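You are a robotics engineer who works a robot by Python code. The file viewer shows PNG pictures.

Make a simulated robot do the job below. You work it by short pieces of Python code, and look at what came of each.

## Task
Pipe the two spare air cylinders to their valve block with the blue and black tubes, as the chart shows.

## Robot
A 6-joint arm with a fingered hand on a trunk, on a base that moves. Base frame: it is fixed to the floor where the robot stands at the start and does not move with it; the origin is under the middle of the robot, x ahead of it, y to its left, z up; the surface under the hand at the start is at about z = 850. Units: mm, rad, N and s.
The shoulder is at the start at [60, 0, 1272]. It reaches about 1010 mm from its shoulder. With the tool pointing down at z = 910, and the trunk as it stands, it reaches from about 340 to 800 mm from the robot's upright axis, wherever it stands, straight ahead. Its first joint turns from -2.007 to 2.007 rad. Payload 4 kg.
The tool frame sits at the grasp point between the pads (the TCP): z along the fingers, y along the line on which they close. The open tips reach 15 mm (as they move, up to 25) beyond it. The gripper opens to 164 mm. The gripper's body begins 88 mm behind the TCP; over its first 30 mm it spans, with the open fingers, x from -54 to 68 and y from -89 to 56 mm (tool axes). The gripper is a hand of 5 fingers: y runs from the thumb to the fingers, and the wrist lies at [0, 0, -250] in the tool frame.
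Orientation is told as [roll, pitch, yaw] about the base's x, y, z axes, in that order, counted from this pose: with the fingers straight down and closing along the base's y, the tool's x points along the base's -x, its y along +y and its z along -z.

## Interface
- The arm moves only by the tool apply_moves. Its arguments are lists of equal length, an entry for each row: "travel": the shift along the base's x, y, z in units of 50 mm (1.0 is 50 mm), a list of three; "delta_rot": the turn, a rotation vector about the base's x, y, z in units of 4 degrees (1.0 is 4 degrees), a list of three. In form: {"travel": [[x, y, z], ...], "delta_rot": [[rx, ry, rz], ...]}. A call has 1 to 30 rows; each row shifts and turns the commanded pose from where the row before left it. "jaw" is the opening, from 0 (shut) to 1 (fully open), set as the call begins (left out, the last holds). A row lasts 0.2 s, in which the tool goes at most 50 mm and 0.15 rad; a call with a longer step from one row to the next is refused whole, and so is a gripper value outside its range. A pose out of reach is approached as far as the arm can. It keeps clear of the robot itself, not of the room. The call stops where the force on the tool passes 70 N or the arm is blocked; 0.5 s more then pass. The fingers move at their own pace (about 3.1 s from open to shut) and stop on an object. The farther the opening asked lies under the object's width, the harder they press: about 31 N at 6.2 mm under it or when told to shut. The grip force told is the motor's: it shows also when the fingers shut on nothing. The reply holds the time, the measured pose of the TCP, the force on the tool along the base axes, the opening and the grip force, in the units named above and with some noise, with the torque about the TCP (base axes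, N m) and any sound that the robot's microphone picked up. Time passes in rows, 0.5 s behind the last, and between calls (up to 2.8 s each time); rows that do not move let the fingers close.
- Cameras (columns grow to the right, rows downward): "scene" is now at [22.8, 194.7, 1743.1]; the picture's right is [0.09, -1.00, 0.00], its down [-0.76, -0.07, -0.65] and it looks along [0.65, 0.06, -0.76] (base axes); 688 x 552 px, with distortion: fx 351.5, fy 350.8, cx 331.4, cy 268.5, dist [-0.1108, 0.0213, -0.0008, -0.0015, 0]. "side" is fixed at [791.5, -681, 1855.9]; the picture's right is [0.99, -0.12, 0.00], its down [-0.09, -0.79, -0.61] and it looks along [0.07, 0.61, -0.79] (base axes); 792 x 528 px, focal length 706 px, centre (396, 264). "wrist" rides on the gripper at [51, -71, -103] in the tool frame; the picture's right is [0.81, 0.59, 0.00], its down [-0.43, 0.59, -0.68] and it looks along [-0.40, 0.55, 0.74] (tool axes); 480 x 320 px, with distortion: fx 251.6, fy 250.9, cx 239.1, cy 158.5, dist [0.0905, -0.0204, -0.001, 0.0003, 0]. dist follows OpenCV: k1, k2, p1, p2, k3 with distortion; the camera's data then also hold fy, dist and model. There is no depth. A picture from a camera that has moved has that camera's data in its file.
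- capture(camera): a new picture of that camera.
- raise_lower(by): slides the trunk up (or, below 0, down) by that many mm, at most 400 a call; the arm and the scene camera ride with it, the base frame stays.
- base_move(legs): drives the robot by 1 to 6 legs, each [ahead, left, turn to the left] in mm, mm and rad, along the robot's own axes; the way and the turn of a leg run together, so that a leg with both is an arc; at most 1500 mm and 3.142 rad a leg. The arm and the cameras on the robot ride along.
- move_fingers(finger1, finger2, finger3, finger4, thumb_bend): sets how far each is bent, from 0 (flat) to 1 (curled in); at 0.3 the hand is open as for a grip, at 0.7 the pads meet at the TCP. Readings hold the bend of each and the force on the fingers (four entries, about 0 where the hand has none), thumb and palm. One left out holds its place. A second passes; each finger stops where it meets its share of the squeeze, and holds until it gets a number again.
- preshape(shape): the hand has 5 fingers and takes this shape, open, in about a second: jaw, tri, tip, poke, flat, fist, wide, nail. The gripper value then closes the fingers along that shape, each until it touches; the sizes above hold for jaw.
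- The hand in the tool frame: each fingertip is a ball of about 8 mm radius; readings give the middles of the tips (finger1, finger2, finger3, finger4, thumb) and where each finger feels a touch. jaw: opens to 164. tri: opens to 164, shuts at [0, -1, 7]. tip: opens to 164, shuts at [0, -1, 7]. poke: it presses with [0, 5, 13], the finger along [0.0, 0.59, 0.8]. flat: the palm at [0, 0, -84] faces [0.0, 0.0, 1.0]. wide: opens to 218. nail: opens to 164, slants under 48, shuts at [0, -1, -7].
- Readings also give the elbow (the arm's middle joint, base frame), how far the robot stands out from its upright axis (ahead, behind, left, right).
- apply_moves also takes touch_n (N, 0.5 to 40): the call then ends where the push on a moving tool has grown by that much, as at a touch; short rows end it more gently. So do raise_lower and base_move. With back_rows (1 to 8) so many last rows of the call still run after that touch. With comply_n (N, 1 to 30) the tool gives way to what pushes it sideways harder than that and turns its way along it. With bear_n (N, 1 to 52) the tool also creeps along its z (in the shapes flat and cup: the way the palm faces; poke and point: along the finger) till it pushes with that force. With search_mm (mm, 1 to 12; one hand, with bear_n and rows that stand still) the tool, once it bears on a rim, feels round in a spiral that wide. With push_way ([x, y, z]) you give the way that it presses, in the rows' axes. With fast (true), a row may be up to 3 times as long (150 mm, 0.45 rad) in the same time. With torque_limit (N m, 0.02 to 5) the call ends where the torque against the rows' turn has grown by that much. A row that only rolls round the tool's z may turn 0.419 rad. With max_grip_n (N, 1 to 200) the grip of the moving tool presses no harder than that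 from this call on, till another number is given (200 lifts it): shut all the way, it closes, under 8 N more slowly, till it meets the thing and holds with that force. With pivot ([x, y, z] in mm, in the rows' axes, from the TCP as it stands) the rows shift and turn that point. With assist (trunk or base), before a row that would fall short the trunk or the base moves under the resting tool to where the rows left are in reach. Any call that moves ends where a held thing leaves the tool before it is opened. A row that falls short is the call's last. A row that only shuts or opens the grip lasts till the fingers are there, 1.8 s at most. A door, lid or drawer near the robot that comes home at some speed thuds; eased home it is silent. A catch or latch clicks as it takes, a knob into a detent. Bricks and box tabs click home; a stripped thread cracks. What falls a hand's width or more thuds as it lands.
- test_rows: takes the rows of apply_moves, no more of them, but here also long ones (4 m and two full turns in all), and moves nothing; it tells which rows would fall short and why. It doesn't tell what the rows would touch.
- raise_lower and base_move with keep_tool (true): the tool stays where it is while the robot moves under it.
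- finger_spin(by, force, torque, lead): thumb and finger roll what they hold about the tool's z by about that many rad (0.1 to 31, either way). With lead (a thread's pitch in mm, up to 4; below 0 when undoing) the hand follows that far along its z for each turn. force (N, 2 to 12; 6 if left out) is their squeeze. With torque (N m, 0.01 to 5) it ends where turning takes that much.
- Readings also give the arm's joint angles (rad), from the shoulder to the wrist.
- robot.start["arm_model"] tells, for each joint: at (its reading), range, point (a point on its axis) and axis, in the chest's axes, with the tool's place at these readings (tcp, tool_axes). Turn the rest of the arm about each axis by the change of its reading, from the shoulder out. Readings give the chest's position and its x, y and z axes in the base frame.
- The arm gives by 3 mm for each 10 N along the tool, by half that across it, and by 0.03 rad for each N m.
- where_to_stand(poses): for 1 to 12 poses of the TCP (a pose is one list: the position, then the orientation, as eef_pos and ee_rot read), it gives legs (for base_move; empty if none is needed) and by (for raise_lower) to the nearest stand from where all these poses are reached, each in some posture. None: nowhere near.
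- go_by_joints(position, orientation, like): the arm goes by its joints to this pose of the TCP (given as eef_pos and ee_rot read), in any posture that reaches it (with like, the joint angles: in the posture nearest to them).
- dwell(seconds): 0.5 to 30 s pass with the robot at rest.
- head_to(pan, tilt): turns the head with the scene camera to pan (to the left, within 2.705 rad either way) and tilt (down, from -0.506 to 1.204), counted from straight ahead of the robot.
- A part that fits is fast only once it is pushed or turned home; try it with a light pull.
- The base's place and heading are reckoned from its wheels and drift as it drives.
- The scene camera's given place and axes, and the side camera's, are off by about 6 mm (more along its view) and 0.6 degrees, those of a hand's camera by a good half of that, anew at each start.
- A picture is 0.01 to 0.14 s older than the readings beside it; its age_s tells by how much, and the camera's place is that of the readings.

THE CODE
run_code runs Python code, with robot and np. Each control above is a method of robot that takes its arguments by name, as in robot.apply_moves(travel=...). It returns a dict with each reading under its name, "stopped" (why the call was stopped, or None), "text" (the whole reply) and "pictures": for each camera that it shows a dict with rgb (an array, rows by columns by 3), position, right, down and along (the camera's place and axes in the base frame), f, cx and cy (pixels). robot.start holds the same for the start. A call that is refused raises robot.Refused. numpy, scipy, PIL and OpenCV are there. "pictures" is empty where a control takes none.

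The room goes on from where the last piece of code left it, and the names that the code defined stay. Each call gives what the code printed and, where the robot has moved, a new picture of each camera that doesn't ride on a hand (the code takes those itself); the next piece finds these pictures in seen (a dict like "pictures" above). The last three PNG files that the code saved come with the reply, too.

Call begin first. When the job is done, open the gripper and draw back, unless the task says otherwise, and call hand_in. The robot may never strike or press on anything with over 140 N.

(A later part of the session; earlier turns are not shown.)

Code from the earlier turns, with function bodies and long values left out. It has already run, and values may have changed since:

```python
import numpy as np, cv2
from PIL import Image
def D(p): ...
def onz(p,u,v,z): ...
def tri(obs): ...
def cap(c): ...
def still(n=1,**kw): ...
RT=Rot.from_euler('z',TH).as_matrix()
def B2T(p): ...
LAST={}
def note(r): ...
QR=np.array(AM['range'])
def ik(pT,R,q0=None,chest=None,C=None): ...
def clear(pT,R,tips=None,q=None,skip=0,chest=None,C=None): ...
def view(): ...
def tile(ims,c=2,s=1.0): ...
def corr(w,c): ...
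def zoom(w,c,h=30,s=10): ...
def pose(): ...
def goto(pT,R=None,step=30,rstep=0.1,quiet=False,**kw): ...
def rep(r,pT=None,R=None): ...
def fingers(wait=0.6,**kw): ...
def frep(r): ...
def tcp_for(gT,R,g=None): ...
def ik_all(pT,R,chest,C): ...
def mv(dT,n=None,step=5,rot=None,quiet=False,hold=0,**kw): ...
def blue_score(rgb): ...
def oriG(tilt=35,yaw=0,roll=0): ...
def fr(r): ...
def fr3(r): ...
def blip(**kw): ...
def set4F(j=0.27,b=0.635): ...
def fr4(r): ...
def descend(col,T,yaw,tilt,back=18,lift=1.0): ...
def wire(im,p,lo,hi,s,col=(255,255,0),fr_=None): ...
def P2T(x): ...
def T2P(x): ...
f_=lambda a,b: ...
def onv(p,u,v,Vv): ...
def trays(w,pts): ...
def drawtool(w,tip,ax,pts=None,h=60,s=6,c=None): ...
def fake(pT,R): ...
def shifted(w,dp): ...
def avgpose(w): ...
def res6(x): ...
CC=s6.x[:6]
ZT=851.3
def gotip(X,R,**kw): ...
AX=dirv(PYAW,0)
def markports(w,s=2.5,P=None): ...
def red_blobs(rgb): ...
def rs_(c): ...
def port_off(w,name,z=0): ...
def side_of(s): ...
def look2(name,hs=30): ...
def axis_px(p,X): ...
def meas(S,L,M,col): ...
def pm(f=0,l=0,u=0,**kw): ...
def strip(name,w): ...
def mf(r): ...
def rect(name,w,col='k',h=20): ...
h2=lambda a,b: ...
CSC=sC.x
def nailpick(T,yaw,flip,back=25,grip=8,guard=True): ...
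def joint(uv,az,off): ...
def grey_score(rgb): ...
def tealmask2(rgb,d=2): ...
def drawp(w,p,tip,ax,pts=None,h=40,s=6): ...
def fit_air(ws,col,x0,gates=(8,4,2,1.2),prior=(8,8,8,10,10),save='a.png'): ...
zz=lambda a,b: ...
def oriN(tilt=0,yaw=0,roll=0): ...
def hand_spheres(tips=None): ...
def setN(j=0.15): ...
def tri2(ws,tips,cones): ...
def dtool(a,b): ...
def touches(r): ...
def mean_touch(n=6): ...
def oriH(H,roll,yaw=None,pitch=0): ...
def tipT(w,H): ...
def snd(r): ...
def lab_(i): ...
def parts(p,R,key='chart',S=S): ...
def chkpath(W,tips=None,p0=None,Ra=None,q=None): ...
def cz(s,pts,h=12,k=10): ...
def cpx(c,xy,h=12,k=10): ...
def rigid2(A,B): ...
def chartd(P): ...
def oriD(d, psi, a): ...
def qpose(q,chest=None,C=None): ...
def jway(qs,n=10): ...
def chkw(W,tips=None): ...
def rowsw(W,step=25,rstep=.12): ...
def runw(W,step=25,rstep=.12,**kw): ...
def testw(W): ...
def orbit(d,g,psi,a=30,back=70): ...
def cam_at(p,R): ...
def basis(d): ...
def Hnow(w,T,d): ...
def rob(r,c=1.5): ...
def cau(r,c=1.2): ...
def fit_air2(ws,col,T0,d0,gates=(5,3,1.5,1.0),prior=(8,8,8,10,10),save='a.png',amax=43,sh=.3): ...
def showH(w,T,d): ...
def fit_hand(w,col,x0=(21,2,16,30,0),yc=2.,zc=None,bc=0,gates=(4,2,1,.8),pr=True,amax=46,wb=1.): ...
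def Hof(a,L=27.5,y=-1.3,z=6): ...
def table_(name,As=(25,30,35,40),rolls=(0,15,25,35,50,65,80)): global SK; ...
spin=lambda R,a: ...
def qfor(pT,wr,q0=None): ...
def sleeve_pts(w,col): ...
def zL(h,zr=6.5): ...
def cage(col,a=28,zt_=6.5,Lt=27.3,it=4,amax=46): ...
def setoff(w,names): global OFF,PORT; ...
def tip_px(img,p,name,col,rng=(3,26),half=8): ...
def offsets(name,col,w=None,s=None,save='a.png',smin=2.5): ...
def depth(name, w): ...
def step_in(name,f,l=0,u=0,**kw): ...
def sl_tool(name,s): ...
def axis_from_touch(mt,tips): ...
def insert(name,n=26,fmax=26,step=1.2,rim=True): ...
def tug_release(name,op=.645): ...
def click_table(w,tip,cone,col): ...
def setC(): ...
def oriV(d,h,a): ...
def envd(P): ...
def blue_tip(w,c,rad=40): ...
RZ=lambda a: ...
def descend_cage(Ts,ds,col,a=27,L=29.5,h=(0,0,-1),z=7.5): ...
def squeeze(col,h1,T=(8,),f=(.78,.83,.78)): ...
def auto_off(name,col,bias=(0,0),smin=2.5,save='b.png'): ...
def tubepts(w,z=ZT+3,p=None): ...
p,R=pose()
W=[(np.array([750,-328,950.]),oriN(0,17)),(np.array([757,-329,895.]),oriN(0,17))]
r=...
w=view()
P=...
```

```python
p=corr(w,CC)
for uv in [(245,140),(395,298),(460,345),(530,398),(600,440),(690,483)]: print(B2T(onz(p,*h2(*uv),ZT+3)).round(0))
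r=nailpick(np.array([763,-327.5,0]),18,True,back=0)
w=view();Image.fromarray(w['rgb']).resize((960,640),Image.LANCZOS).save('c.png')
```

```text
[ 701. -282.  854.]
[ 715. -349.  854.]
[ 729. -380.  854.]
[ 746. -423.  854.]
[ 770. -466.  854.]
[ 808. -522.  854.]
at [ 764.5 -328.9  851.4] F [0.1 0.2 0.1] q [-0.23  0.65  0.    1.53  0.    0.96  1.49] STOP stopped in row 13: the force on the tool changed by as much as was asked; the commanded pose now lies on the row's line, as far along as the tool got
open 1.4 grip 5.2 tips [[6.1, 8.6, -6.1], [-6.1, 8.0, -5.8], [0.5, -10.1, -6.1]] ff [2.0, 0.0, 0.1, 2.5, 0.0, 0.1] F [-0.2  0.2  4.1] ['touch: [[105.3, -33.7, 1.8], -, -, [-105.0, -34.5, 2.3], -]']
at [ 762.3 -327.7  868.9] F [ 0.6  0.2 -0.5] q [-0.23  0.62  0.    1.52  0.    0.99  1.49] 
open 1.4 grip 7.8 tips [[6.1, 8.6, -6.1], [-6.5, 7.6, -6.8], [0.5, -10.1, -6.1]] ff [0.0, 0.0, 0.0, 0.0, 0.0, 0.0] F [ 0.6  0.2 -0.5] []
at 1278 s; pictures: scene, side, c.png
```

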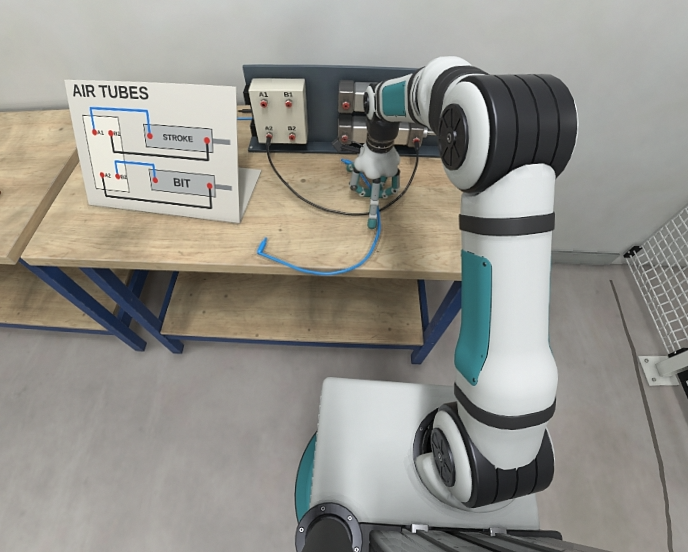

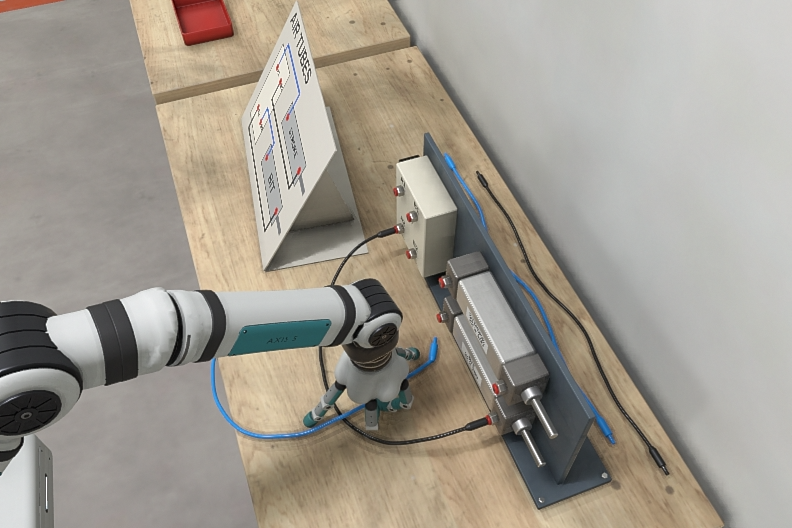

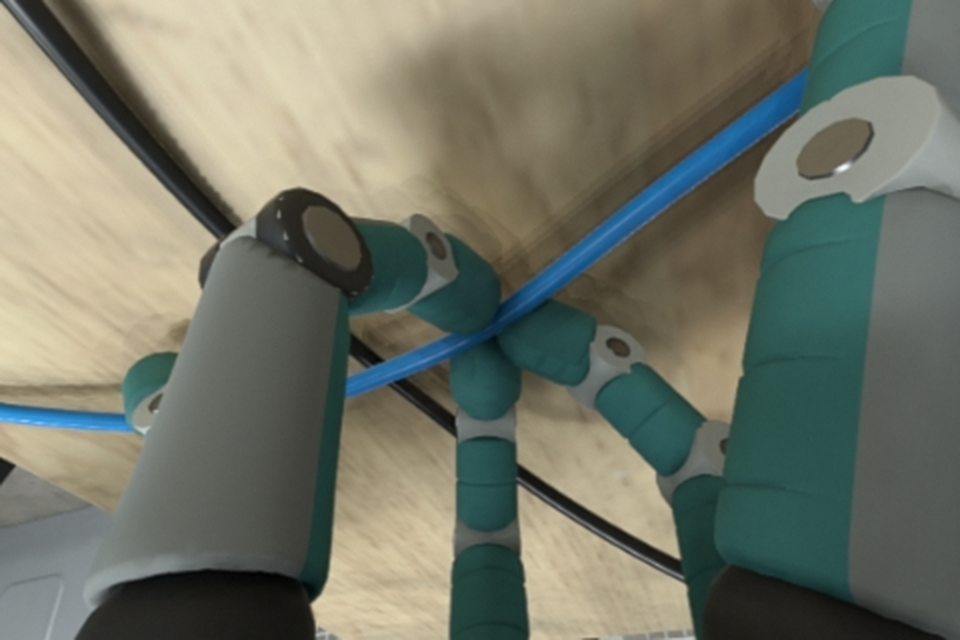

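```python
W=[(np.array([755,-335,900.]),oriN(0,18)),(np.array([710,-400,915.]),oriN(0,5)),(np.array([680,-470,915.]),oriN(0,-15))]
if chkw(W): r=runw(W,step=12)
fr3(r);w=view();Image.fromarray(w['rgb']).resize((960,640),Image.LANCZOS).save('c.png')
```

```text
way {'table': 13, 'panel': 58, 'fit': 88, 'chart': 204, 'wall': 337} ikerr 0.0 margin 0.37 min|q5| 0.96 qend [0.   0.31 0.   1.87 0.   0.96 1.83]
at [ 681.7 -473.1  914.1] F [-0.7  0.9  0.3] err [ 1.7 -3.1 -0.9] rot 0.34deg q [0.01 0.32 0.   1.87 0.   0.96 1.83] 
open 1.3 grip 7.9 tips [[6.0, 8.5, -6.1], [-6.5, 7.6, -6.8], [0.5, -10.1, -6.1]] ff [0.0, 0.0, 0.0, 0.0, 0.0, 0.1] F [-0.7  0.9  0.3] []
at 1282 s; pictures: scene, side, c.png
```

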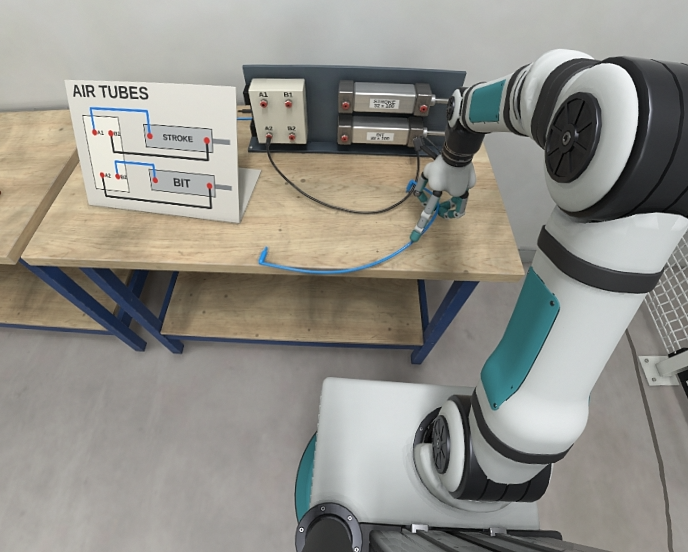

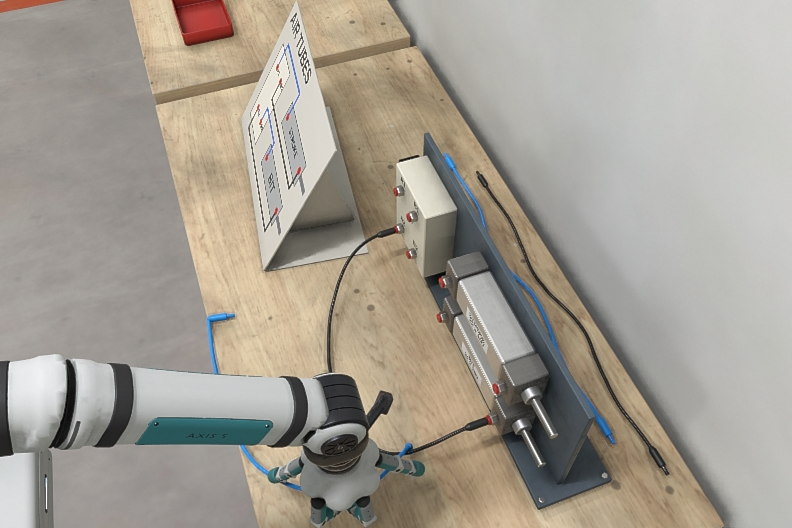

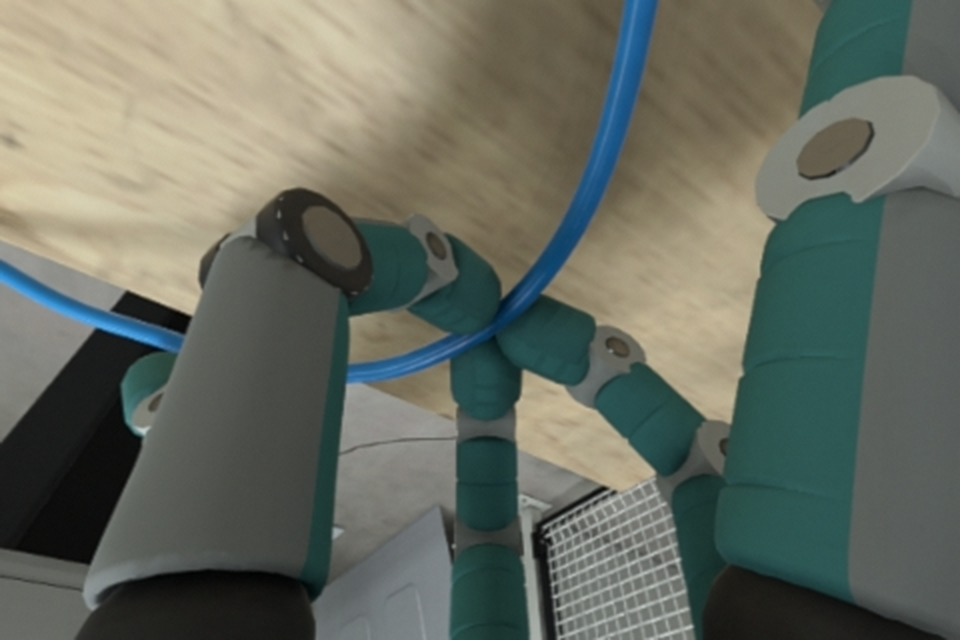

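```python
W=[(np.array([700,-530,945.]),oriN(0,-35)),(np.array([700,-590,985.]),oriN(0,-70))]
if chkw(W): r=runw(W,step=12,rstep=.08)
fr3(r);w=view();Image.fromarray(w['rgb']).resize((960,640),Image.LANCZOS).save('c.png')
```

```text
way {'table': 59, 'panel': 120, 'fit': 112, 'chart': 392, 'wall': 379} ikerr 0.0 margin 0.26 min|q5| 0.98 qend [ 0.23  0.32  0.    1.67 -0.    1.15  2.57]
at [ 699.7 -590.   983.9] F [-1.3 -0.3  0.5] err [-0.3 -0.  -1.1] rot 0.10deg q [0.23 0.32 0.   1.68 0.   1.14 2.56] 
open 1.6 grip 8.2 tips [[6.0, 8.5, -6.1], [-6.5, 7.6, -6.8], [0.5, -10.1, -6.1]] ff [0.0, 0.1, 0.0, 0.0, 0.0, 0.0] F [-1.3 -0.3  0.5] []
at 1286 s; pictures: scene, side, c.png
```

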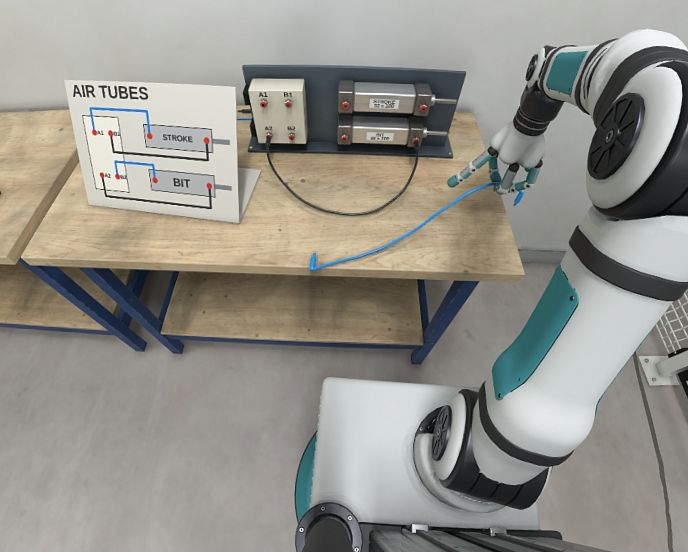

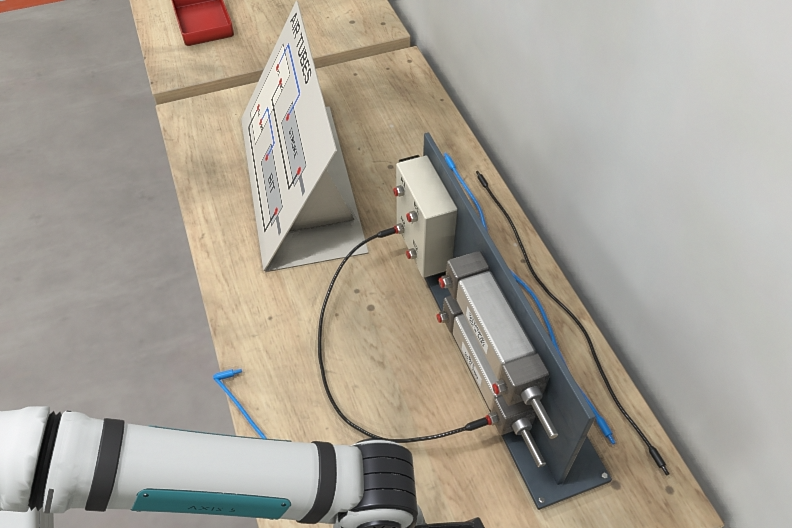

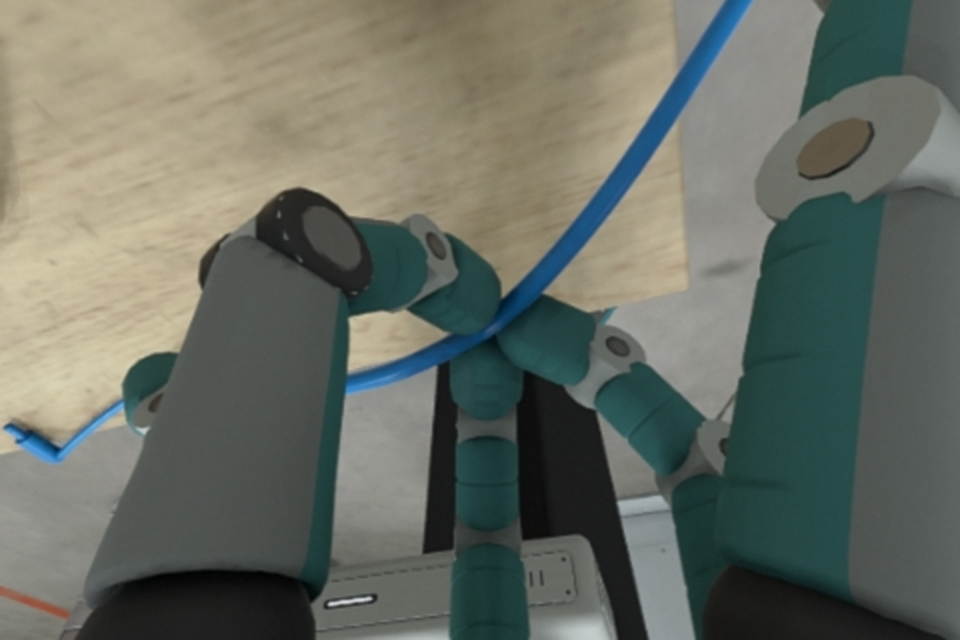

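```python
W=[(np.array([690,-650,975.]),oriN(0,-95)),(np.array([680,-665,920.]),oriN(0,-100)),(np.array([680,-655,880.]),oriN(0,-100))]
if chkw(W): r=runw(W,step=12,rstep=.08)
fr3(r);w=view();Image.fromarray(w['rgb']).resize((960,640),Image.LANCZOS).save('c.png')
```

```text
way {'table': 18, 'panel': 181, 'fit': 199, 'chart': 475, 'wall': 389} ikerr 0.0 margin 0.04 min|q5| 0.92 qend [ 0.35  0.44  0.    1.78 -0.    0.92  2.96]
at [ 680.5 -651.3  881.7] F [-0.2 -1.1 -0.4] err [0.5 3.7 1.7] rot 0.08deg q [0.35 0.44 0.   1.78 0.   0.92 2.96] 
open 1.6 grip 8.7 tips [[6.0, 8.5, -6.1], [-6.5, 7.6, -6.8], [0.5, -10.1, -6.1]] ff [0.0, 0.0, 0.0, 0.0, 0.1, 0.0] F [-0.2 -1.1 -0.4] []
at 1291 s; pictures: scene, side, c.png
```

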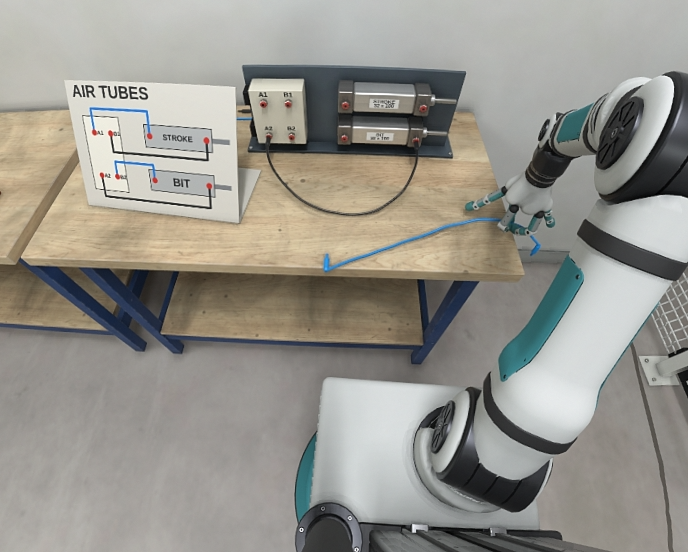

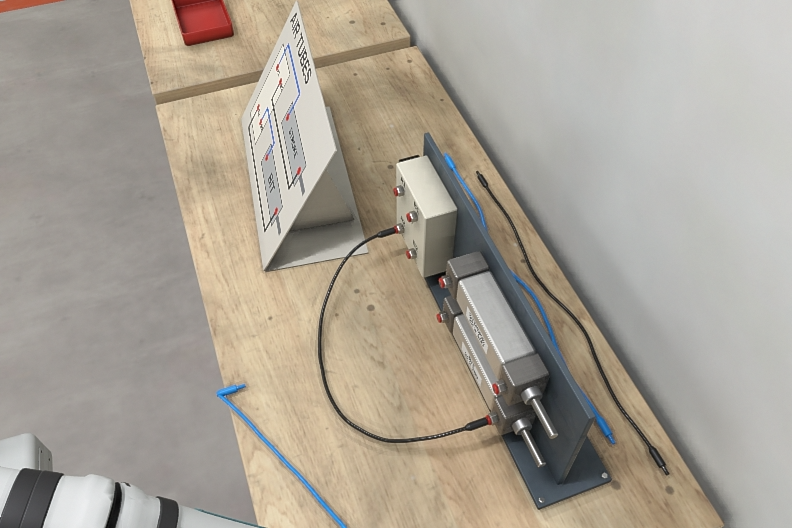

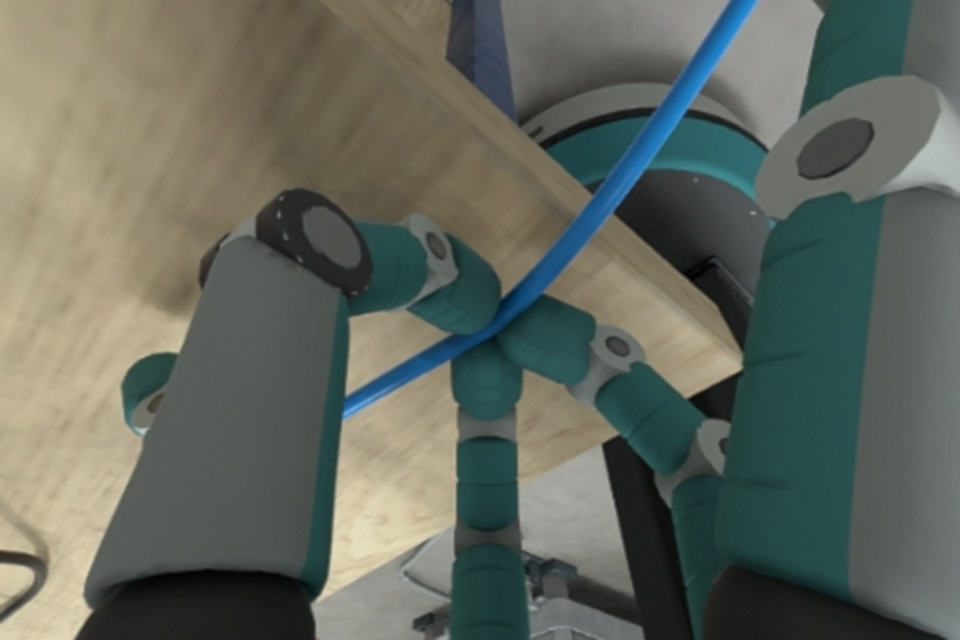

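```python
W=[(np.array([725,-618,875.]),oriN(0,-92)),(np.array([728,-614,860.]),oriN(0,-88))]
chkw(W); r=runw(W,step=6,rstep=.08,touch_n=4)
sc=cap('scene');w=view();Image.fromarray(np.hstack([zoom(sc,(500,225),80,4),cv2.resize(w['rgb'],(960,640))])).save('c.png')
```

```text
way {'table': -3, 'panel': 152, 'fit': 160, 'chart': 482, 'wall': 367} ikerr 0.0 margin 0.04 min|q5| 0.93 qend [ 0.26  0.55  0.    1.66 -0.    0.93  2.85]
at [ 726.5 -613.7  858.1] F [-0.9 -0.8  2.5] err [-1.5  0.3 -1.9] rot 0.45deg q [0.26 0.55 0.   1.66 0.   0.92 2.85]
at 1295 s; pictures: scene, side, c.png
```

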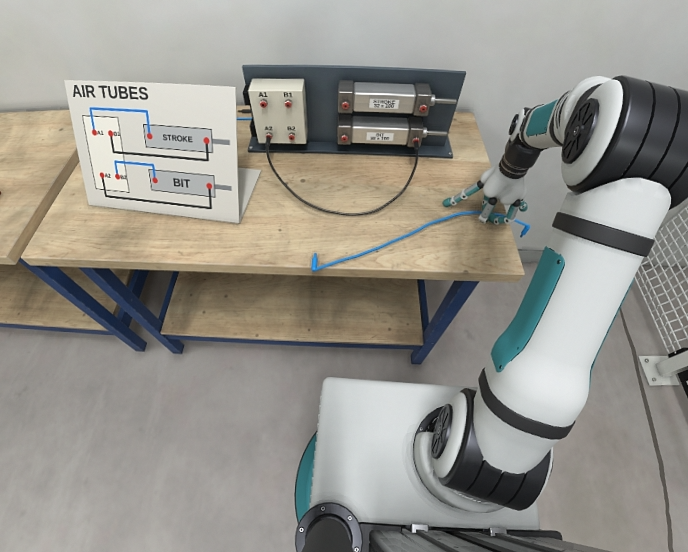

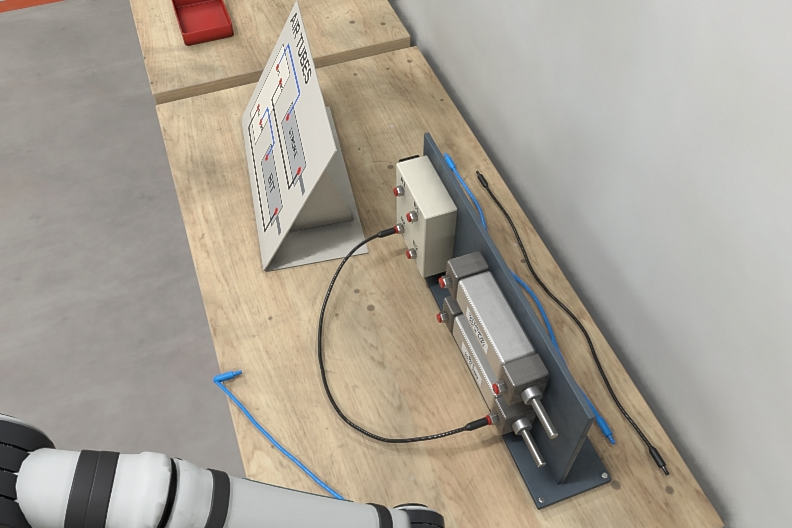

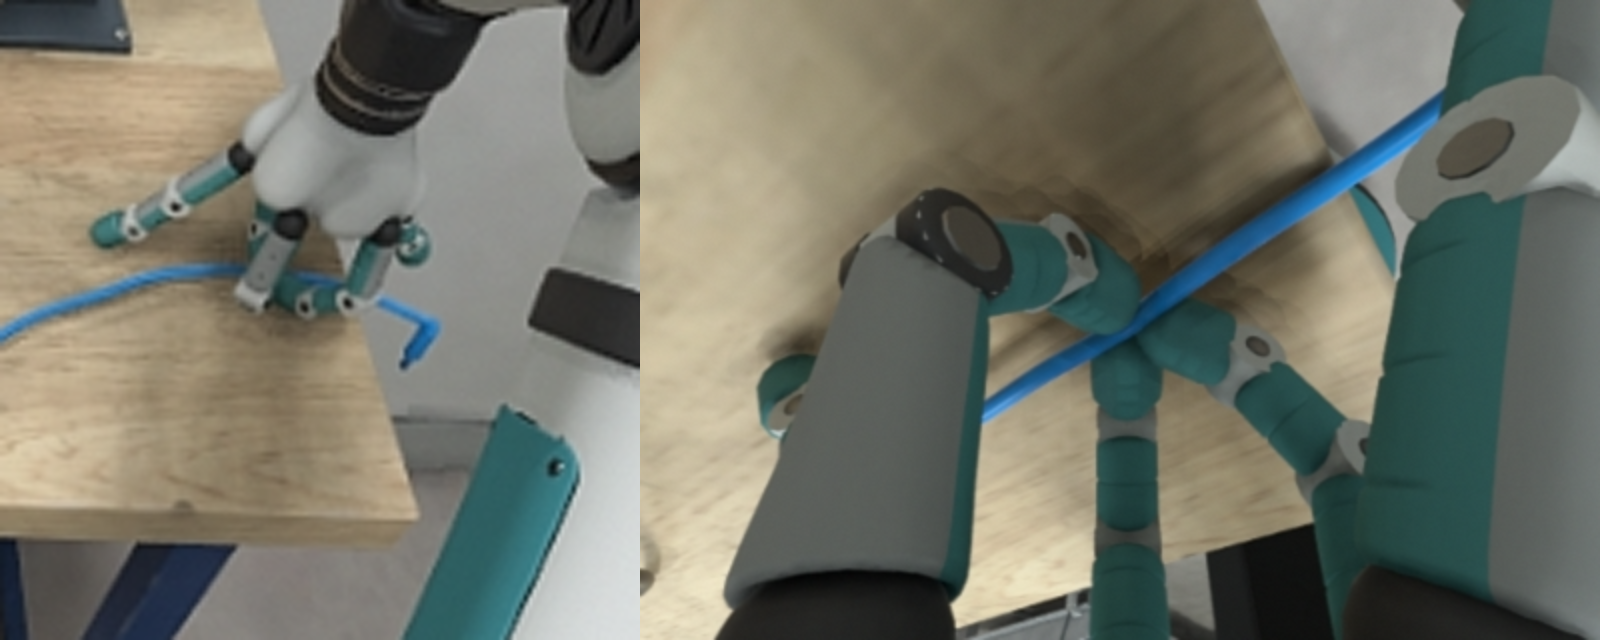

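```python
r=mv([0,0,1.5],quiet=True)
r=note(still(8,jaw=.2,max_grip_n=24));r=mv([0,0,60],step=8)
r=note(robot.dwell(seconds=1))
sc=cap('scene');w=view();Image.fromarray(np.hstack([zoom(sc,(500,225),80,4),cv2.resize(w['rgb'],(960,640))])).save('c.png')
```

```text
at [ 727.2 -615.   919.2] F [-0.  -0.2  0.3] q [ 0.26  0.47  0.    1.62 -0.    1.04  2.85]
at 1301 s; pictures: scene, side, c.png
```

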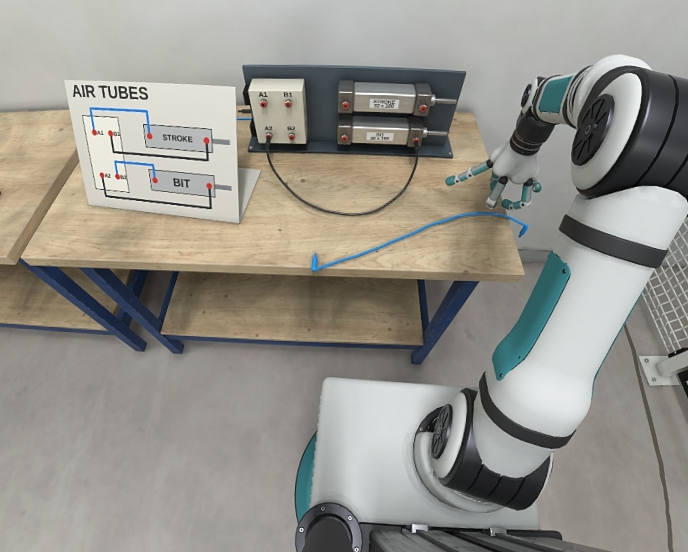

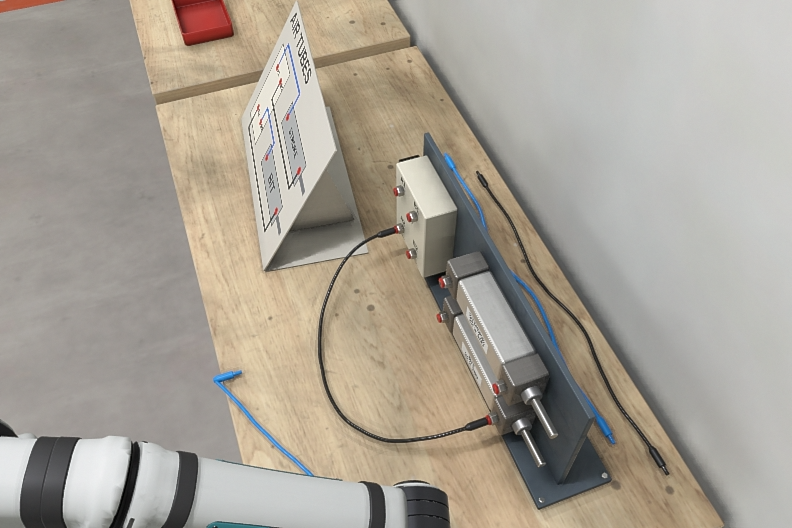

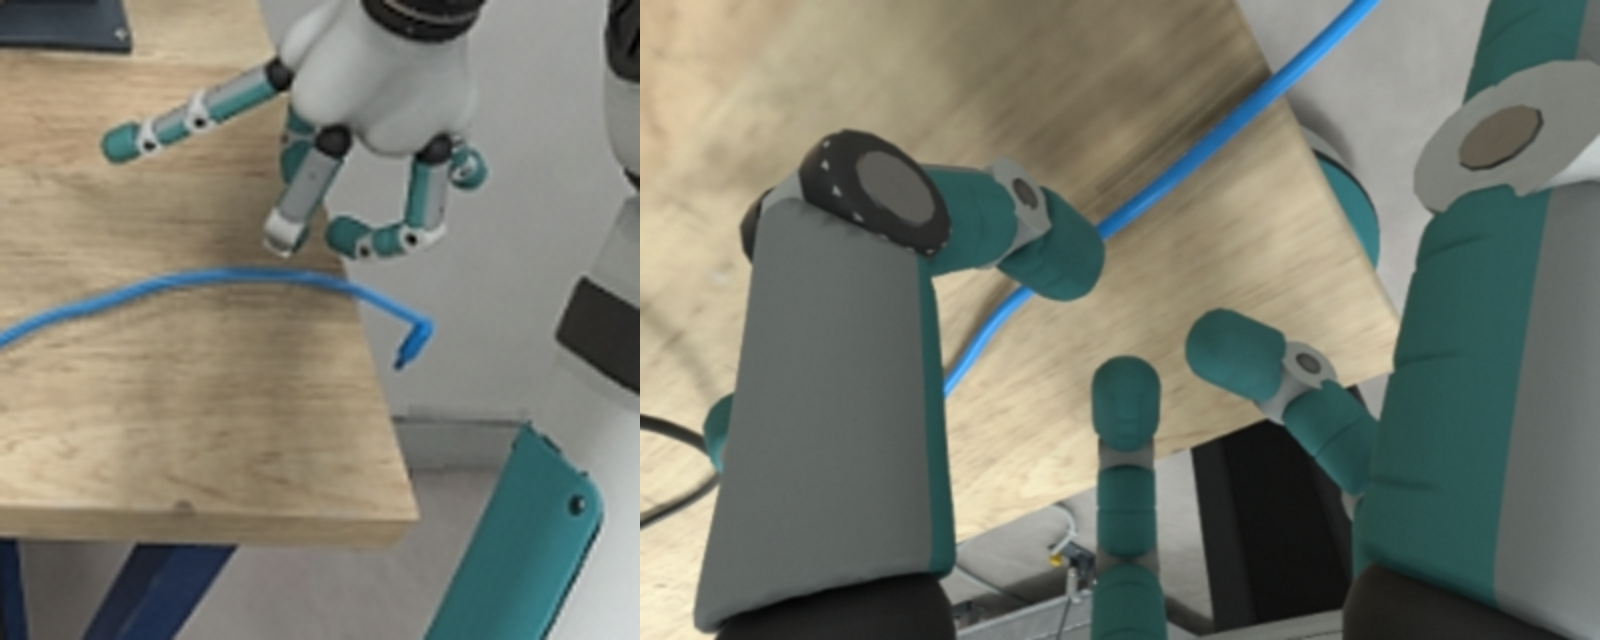

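```python
setC()
ps=corr(sc,CSC)
for z in (835,825,815): print('rear',B2T(onz(ps,527,226,z)).round(0),'tip',B2T(onz(ps,520,236.5,z-44)).round(0))
print(B2T(LAST['chest position']))
```

```text
bend [1.0, 0.65, 0.65, 0.56, 0.64] tips [[-19.7, 6.9, -47.0], [11.4, 14.0, 6.3], [-10.1, 15.5, 6.3], [-34.8, -12.3, 6.7], [0.3, -20.0, 5.8]] ff [0.0, 0.0, 0.0, 0.0, 0.0, 0.0] grip 0.0 open 47.8
rear [ 722. -725.  835.] tip [ 722. -727.  791.]
rear [ 731. -732.  825.] tip [ 731. -733.  781.]
rear [ 740. -739.  815.] tip [ 739. -739.  771.]
[ 122.33 -470.05 1041.5 ]
at 1313 s; pictures: scene, side
```

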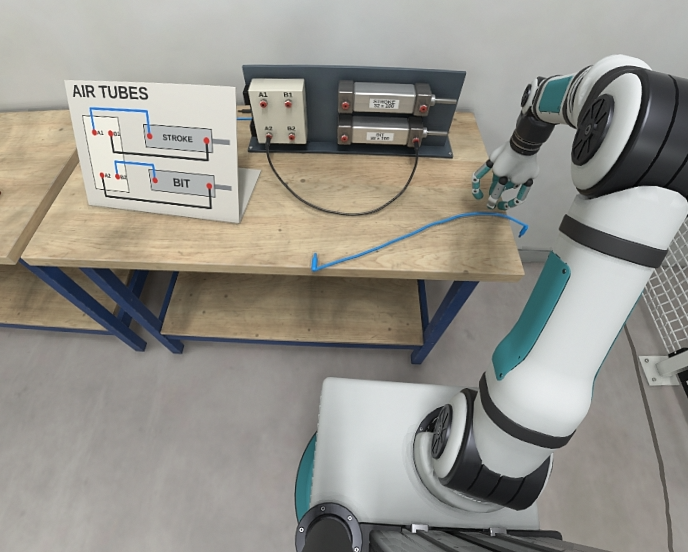

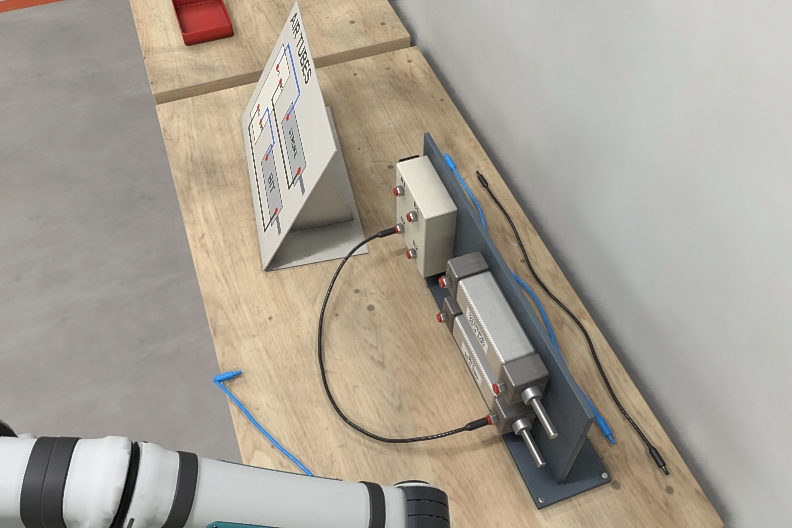

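```python
ds=np.array([0,0,-1.]);Ts=np.array([725,-728,788.])
ch=np.array(LAST['chest position']);C_=np.array(LAST['chest axes']).T
for dz in (0,-120):
  for psi in (0,10,20,30,40,50):
    R=oriD(ds,psi,28);p=tcp_for(Ts-ds*27.3,R,np.array([0,-2.2,6.5]))
    for q in ik_all(p,R,ch+[0,0,dz],C_):
        mar=np.minimum(q-QR[:,0],QR[:,1]-q);mar[2]=9
        if mar.min()>-.1: print(dz,psi,q.round(2),'mar %.2f'%mar.min(),clear(p,R,q=q,chest=ch+[0,0,dz])['table'])
```

```text
0 0 [ 0.68  0.62  0.    2.18 -0.84 -0.84 -1.29] mar 0.38 -5
0 0 [0.68 0.62 0.   2.18 2.3  0.84 1.85] mar 0.38 -5
0 10 [ 0.74  0.66  0.    2.1  -1.14 -0.88 -1.18] mar 0.47 8
0 10 [0.74 0.66 0.   2.1  2.   0.88 1.97] mar 0.47 8
0 20 [ 0.79  0.71  0.    1.99 -1.41 -0.95 -1.07] mar 0.47 13
0 20 [0.79 0.71 0.   1.99 1.74 0.95 2.07] mar 0.47 13
0 30 [ 0.82  0.77  0.    1.86 -1.63 -1.04 -0.98] mar 0.38 18
0 30 [0.82 0.77 0.   1.86 1.51 1.04 2.16] mar 0.38 18
0 40 [ 0.83  0.83  0.    1.72 -1.82 -1.15 -0.91] mar 0.27 22
0 40 [0.83 0.83 0.   1.72 1.32 1.15 2.23] mar 0.27 22
0 50 [ 0.83  0.91  0.    1.56 -1.98 -1.27 -0.87] mar 0.15 26
0 50 [0.83 0.91 0.   1.56 1.16 1.27 2.27] mar 0.15 26
-120 0 [ 0.68  0.31  0.    2.23 -1.07 -0.68 -0.97] mar 0.34 -5
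-120 0 [0.68 0.31 0.   2.23 2.07 0.68 2.17] mar 0.34 -5
-120 10 [ 0.74  0.37  0.    2.14 -1.36 -0.8  -0.85] mar 0.43 8
-120 10 [0.74 0.37 0.   2.14 1.78 0.8  2.29] mar 0.43 8
-120 20 [ 0.79  0.43  0.    2.03 -1.58 -0.93 -0.78] mar 0.48 13
-120 20 [0.79 0.43 0.   2.03 1.56 0.93 2.36] mar 0.48 13
-120 30 [ 0.82  0.51  0.    1.9  -1.76 -1.06 -0.73] mar 0.35 18
-120 30 [0.82 0.51 0.   1.9  1.38 1.06 2.41] mar 0.35 18
-120 40 [ 0.83  0.59  0.    1.76 -1.9  -1.2  -0.71] mar 0.21 22
-120 40 [0.83 0.59 0.   1.76 1.24 1.2  2.44] mar 0.21 22
-120 50 [ 0.83  0.68  0.    1.6  -2.03 -1.35 -0.69] mar 0.07 26
-120 50 [0.83 0.68 0.   1.6  1.12 1.35 2.45] mar 0.07 26
at 1313 s; pictures: none, as the robot has not moved
```

```python
r=goto([680,-740,915],oriN(0,-80),step=25)
r=note(robot.raise_lower(by=-120,keep_tool=True));rep(r)
Rg=oriD(ds,35,28);pg=tcp_for(Ts-ds*27.3,Rg,np.array([0,-2.2,6.5]));X,Y,Z=(RT.T@Rg).T
pv=pg-Z*75;qv,e=ik(pv,Rg,[.82,.5,0,1.83,1.3,1.13,2.42]);print(qv.round(2),e)
q0=np.array(LAST['joint angles']);qm=(q0+qv)/2
W=jway([q0,qv]);print([x[0].round(0).tolist() for x in W])
if chkw(W):
    r=runw(W,step=25,rstep=.1);wa=view()
    r=goto(pg-Z*55-Y*50-X*22,Rg,step=15);wb=view()
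    r=goto(pg-Z*45-X*8,Rg,step=15);wc=view()
    tile([wa,wb,wc],2,1.5).save('c.png')
```

```text
at [ 680.5 -739.7  911.5] F [-0.4 -0.5  0.2] err [ 0.5  0.3 -3.5] rot 0.43deg q [0.5  0.49 0.   1.62 0.   1.03 2.46] 
at [ 680.6 -741.2  912.4] F [0.3 0.9 0.3] q [0.5  0.38 0.   1.46 0.   1.29 2.46] 
[0.95 0.48 0.   1.83 1.21 1.24 2.46] 2.660756822759171e-13
[[668.0, -725.0, 879.0], [663.0, -716.0, 860.0], [664.0, -718.0, 852.0], [666.0, -735.0, 851.0], [665.0, -767.0, 854.0]]
way {'table': 12, 'panel': 266, 'fit': 311, 'chart': 630, 'wall': 415} ikerr 0.0 margin 0.12 min|q5| 1.24 qend [0.95 0.48 0.   1.83 1.21 1.24 2.46]
at [ 663.5 -764.8  851.9] F [ 0.   0.6 -0.2] err [-1.3  2.7 -1.7] rot 0.48deg q [0.95 0.48 0.   1.84 1.21 1.23 2.46] 
at [ 717.5 -793.   863.1] F [-0.2  0.6  0.5] err [ 1.2 -0.6 -0.5] rot 0.31deg q [0.9  0.59 0.   1.64 1.21 1.24 2.56] 
at [ 691.6 -751.8  847.2] F [0.7 0.9 0. ] err [ 2.1 -1.7  0.6] rot 0.31deg q [0.89 0.5  0.   1.83 1.25 1.19 2.46]
at 1326 s; pictures: scene, side, c.png
```

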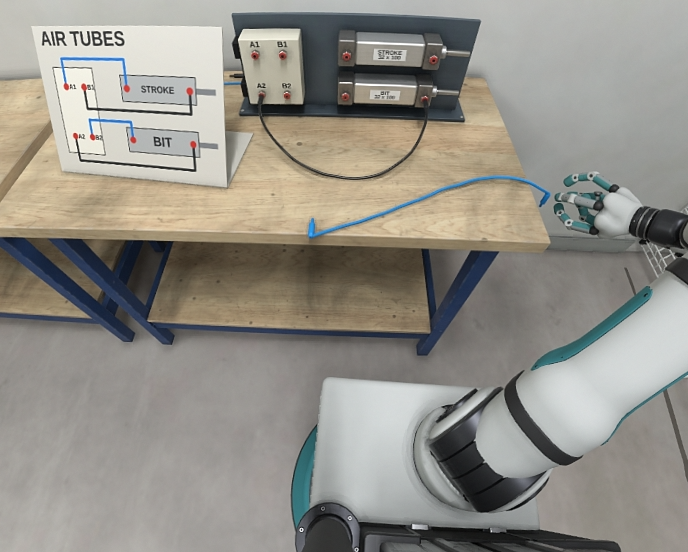

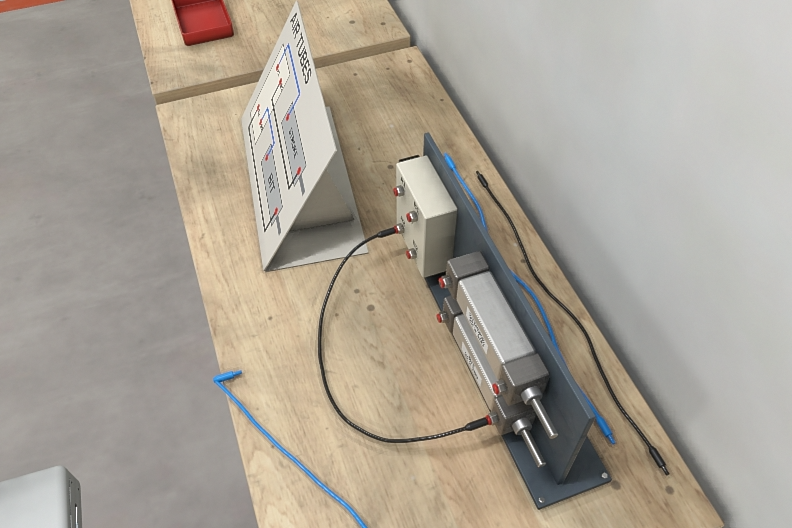

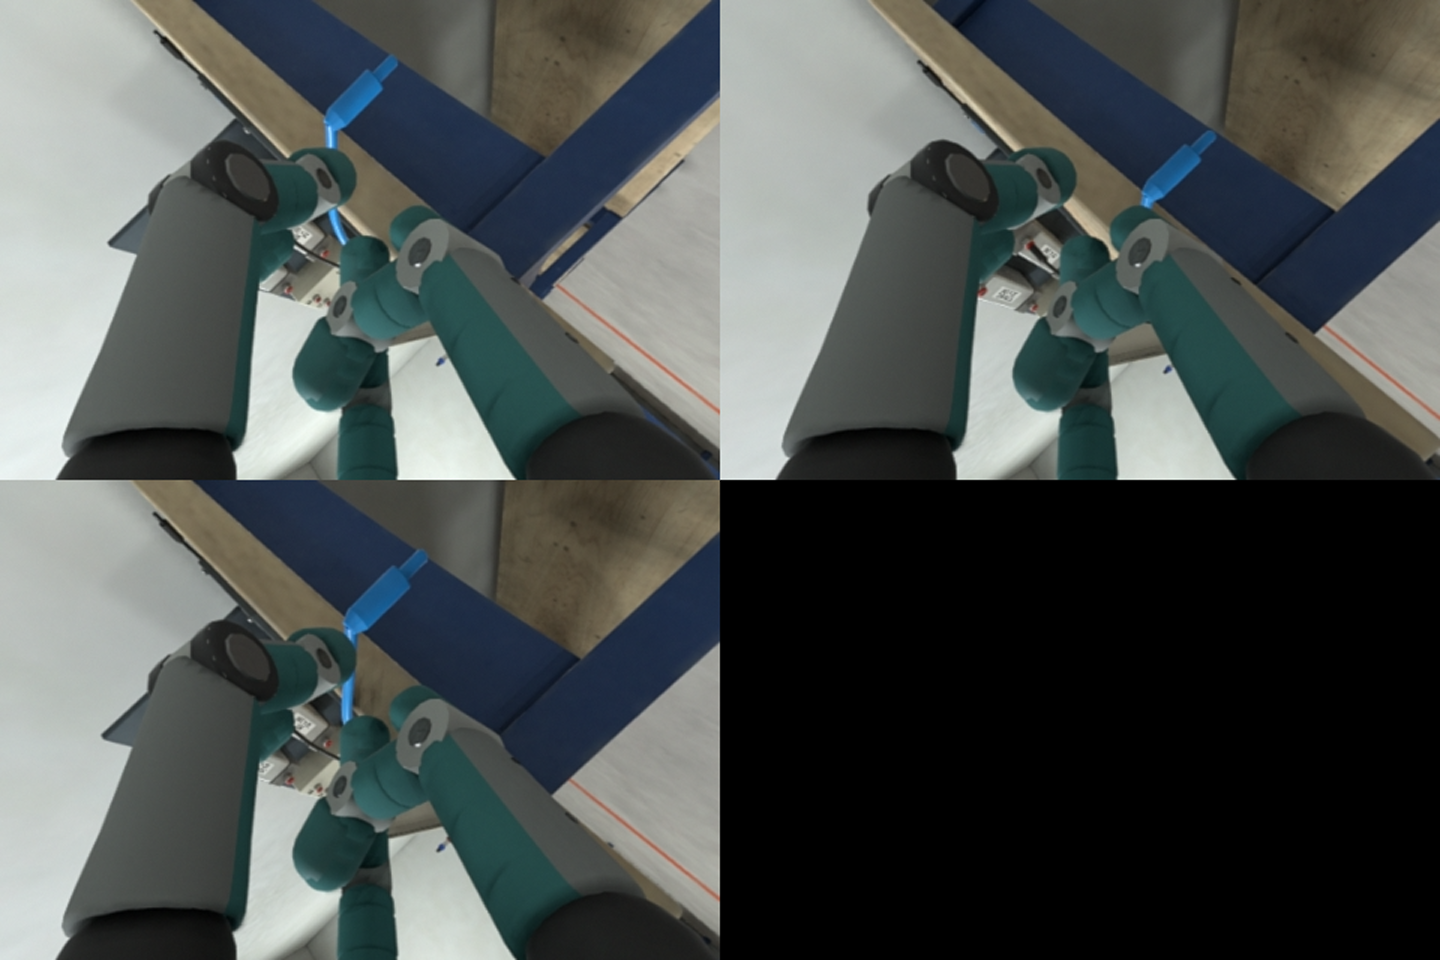

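```python
def h15(x,y): return ((x+.5)/1.5-.5,(y+.5)/1.5-.5)
tp=[h15(393,60),h15(1210-720,135),h15(422,555-480)];rr=[h15(331,123),h15(1146-720,198),h15(350,624-480)]
a_,e1=tri([(corr(w,CC),*uv) for w,uv in zip((wa,wb,wc),tp)]);b_,e2=tri([(corr(w,CC),*uv) for w,uv in zip((wa,wb,wc),rr)])
print(B2T(a_),e1,B2T(b_),e2)
print(wc['rgb'][65,255],wc['rgb'][65,290],wc['rgb'][90,210])
```

```text
[ 733.31 -729.89  781.68] [0.86, 0.28, 1.13] [ 732.73 -731.34  826.09] [1.22, 1.71, 1.95]
[ 41  89 132] [30 45 68] [110 101  79]
at 1326 s; pictures: none, as the robot has not moved
```

```python
Ts,ds=fit_air2([wa,wb,wc],'b',B2T(a_),[0,0,-1])
```

```text
air: tip [ 705.5 -777.9  795. ] dir [ 0.01  0.12 -0.99] n [150, 117, 128] shift [ 3.9 -2.9 -0.3 -6.1  2.5  0.2  2.4  0.7  0.  -0.7]
at 1326 s; pictures: a.png
```

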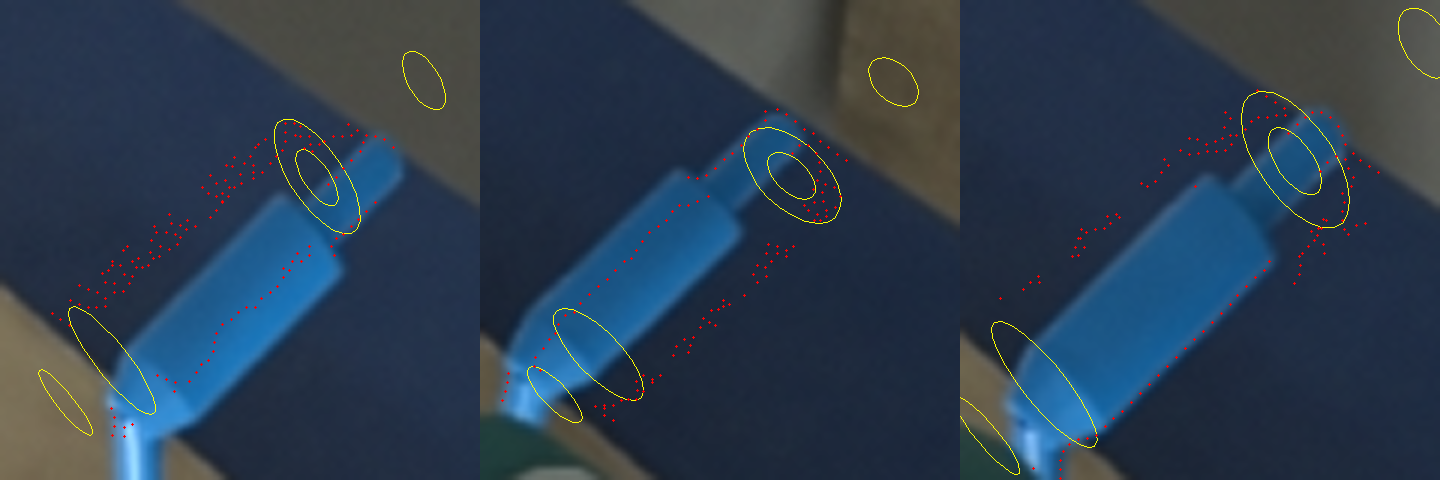

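```python
_blue0=blue_score
def blue_score2(rgb):
    a=cv2.GaussianBlur(rgb.astype(np.float32),(0,0),.6);return np.minimum(_blue0(rgb)+12,(a[...,1]-a[...,0]-30)*2)
blue_score=blue_score2
Ts,ds=fit_air2([wa,wb,wc],'b',B2T(a_),[0,0,-1],gates=(3,1.5,1.0))
```

```text
air: tip [ 730.9 -733.9  783.8] dir [ 0.01  0.02 -1.  ] n [75, 71, 85] shift [ 1.2 -0.6 -0.1 -0.4  0.4 -0.1 -0.8  0.3  0.1  0.5]
at 1326 s; pictures: a.png
```

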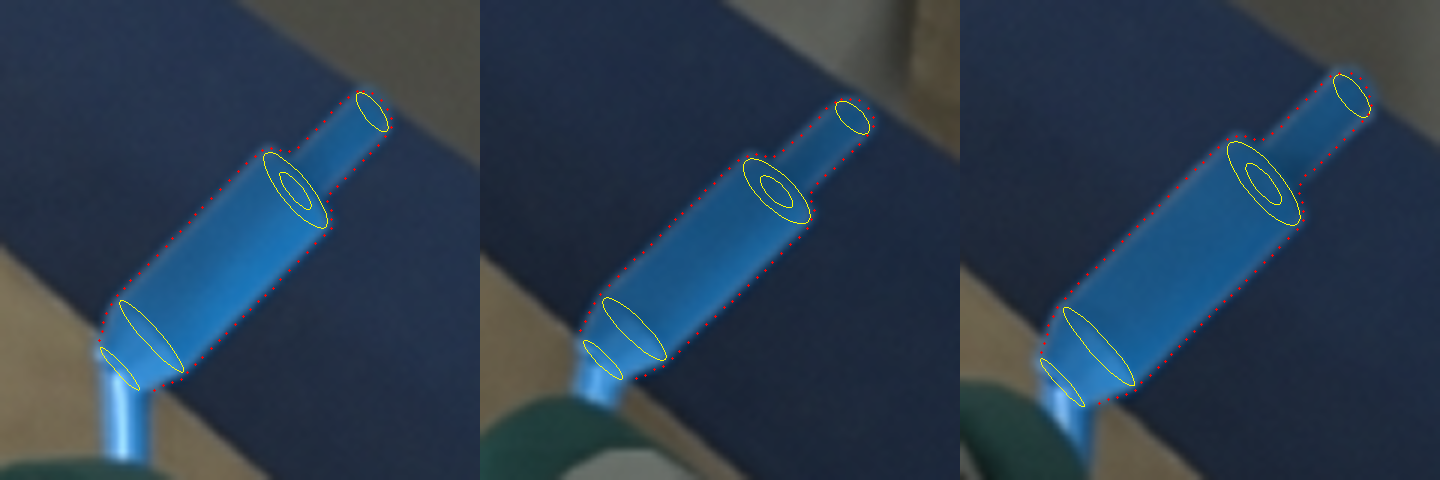

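```python
fingers(finger2=.63,finger3=.63,thumb_bend=.63,wait=.5)
Rg=oriD(ds,35,27);pg=tcp_for(Ts-ds*27.5,Rg,np.array([0,-2.2,6.5]));X,Y,Z=(RT.T@Rg).T
W=[(pg-Z*35,Rg),(pg-Z*16,Rg)];chkw(W);r=runw(W,step=5,touch_n=3);wd=view()
Ts,ds=fit_air2([wa,wb,wc,wd],'b',Ts,ds,gates=(3,1.5,1.0),save=None)
Image.fromarray(showH(wd,Ts,ds)).save('a.png');frep(LAST)
```

```text
way {'table': 32, 'panel': 258, 'fit': 340, 'chart': 685, 'wall': 444} ikerr 0.0 margin 0.21 min|q5| 1.18 qend [0.86 0.58 0.   1.8  1.31 1.18 2.42]
at [ 711.5 -743.1  821.9] F [0.5 0.9 0. ] err [-1.5  1.1  0.6] rot 0.40deg q [0.86 0.57 0.   1.8  1.31 1.18 2.42] 
air: tip [ 730.6 -734.6  783.7] dir [ 0.01  0.01 -1.  ] n [75, 71, 85, 77] shift [ 1.3 -0.7 -0.3 -0.4  0.4 -0.4 -0.7  0.3 -0.2 -0.2  0.   0.9  0.4]
pred in tool [24.7 -4.4 35.6 27.2 -0.1]
bend [1.0, 0.63, 0.63, 0.56, 0.63] tips [[-19.7, 6.9, -47.0], [13.9, 17.9, 7.5], [-13.3, 18.6, 5.4], [-34.8, -12.3, 6.7], [-0.4, -22.3, 6.5]] ff [0.0, 0.0, 0.0, 0.0, 0.0, 0.0] grip 0.0 open 48.6
at 1330 s; pictures: scene, side, a.png
```

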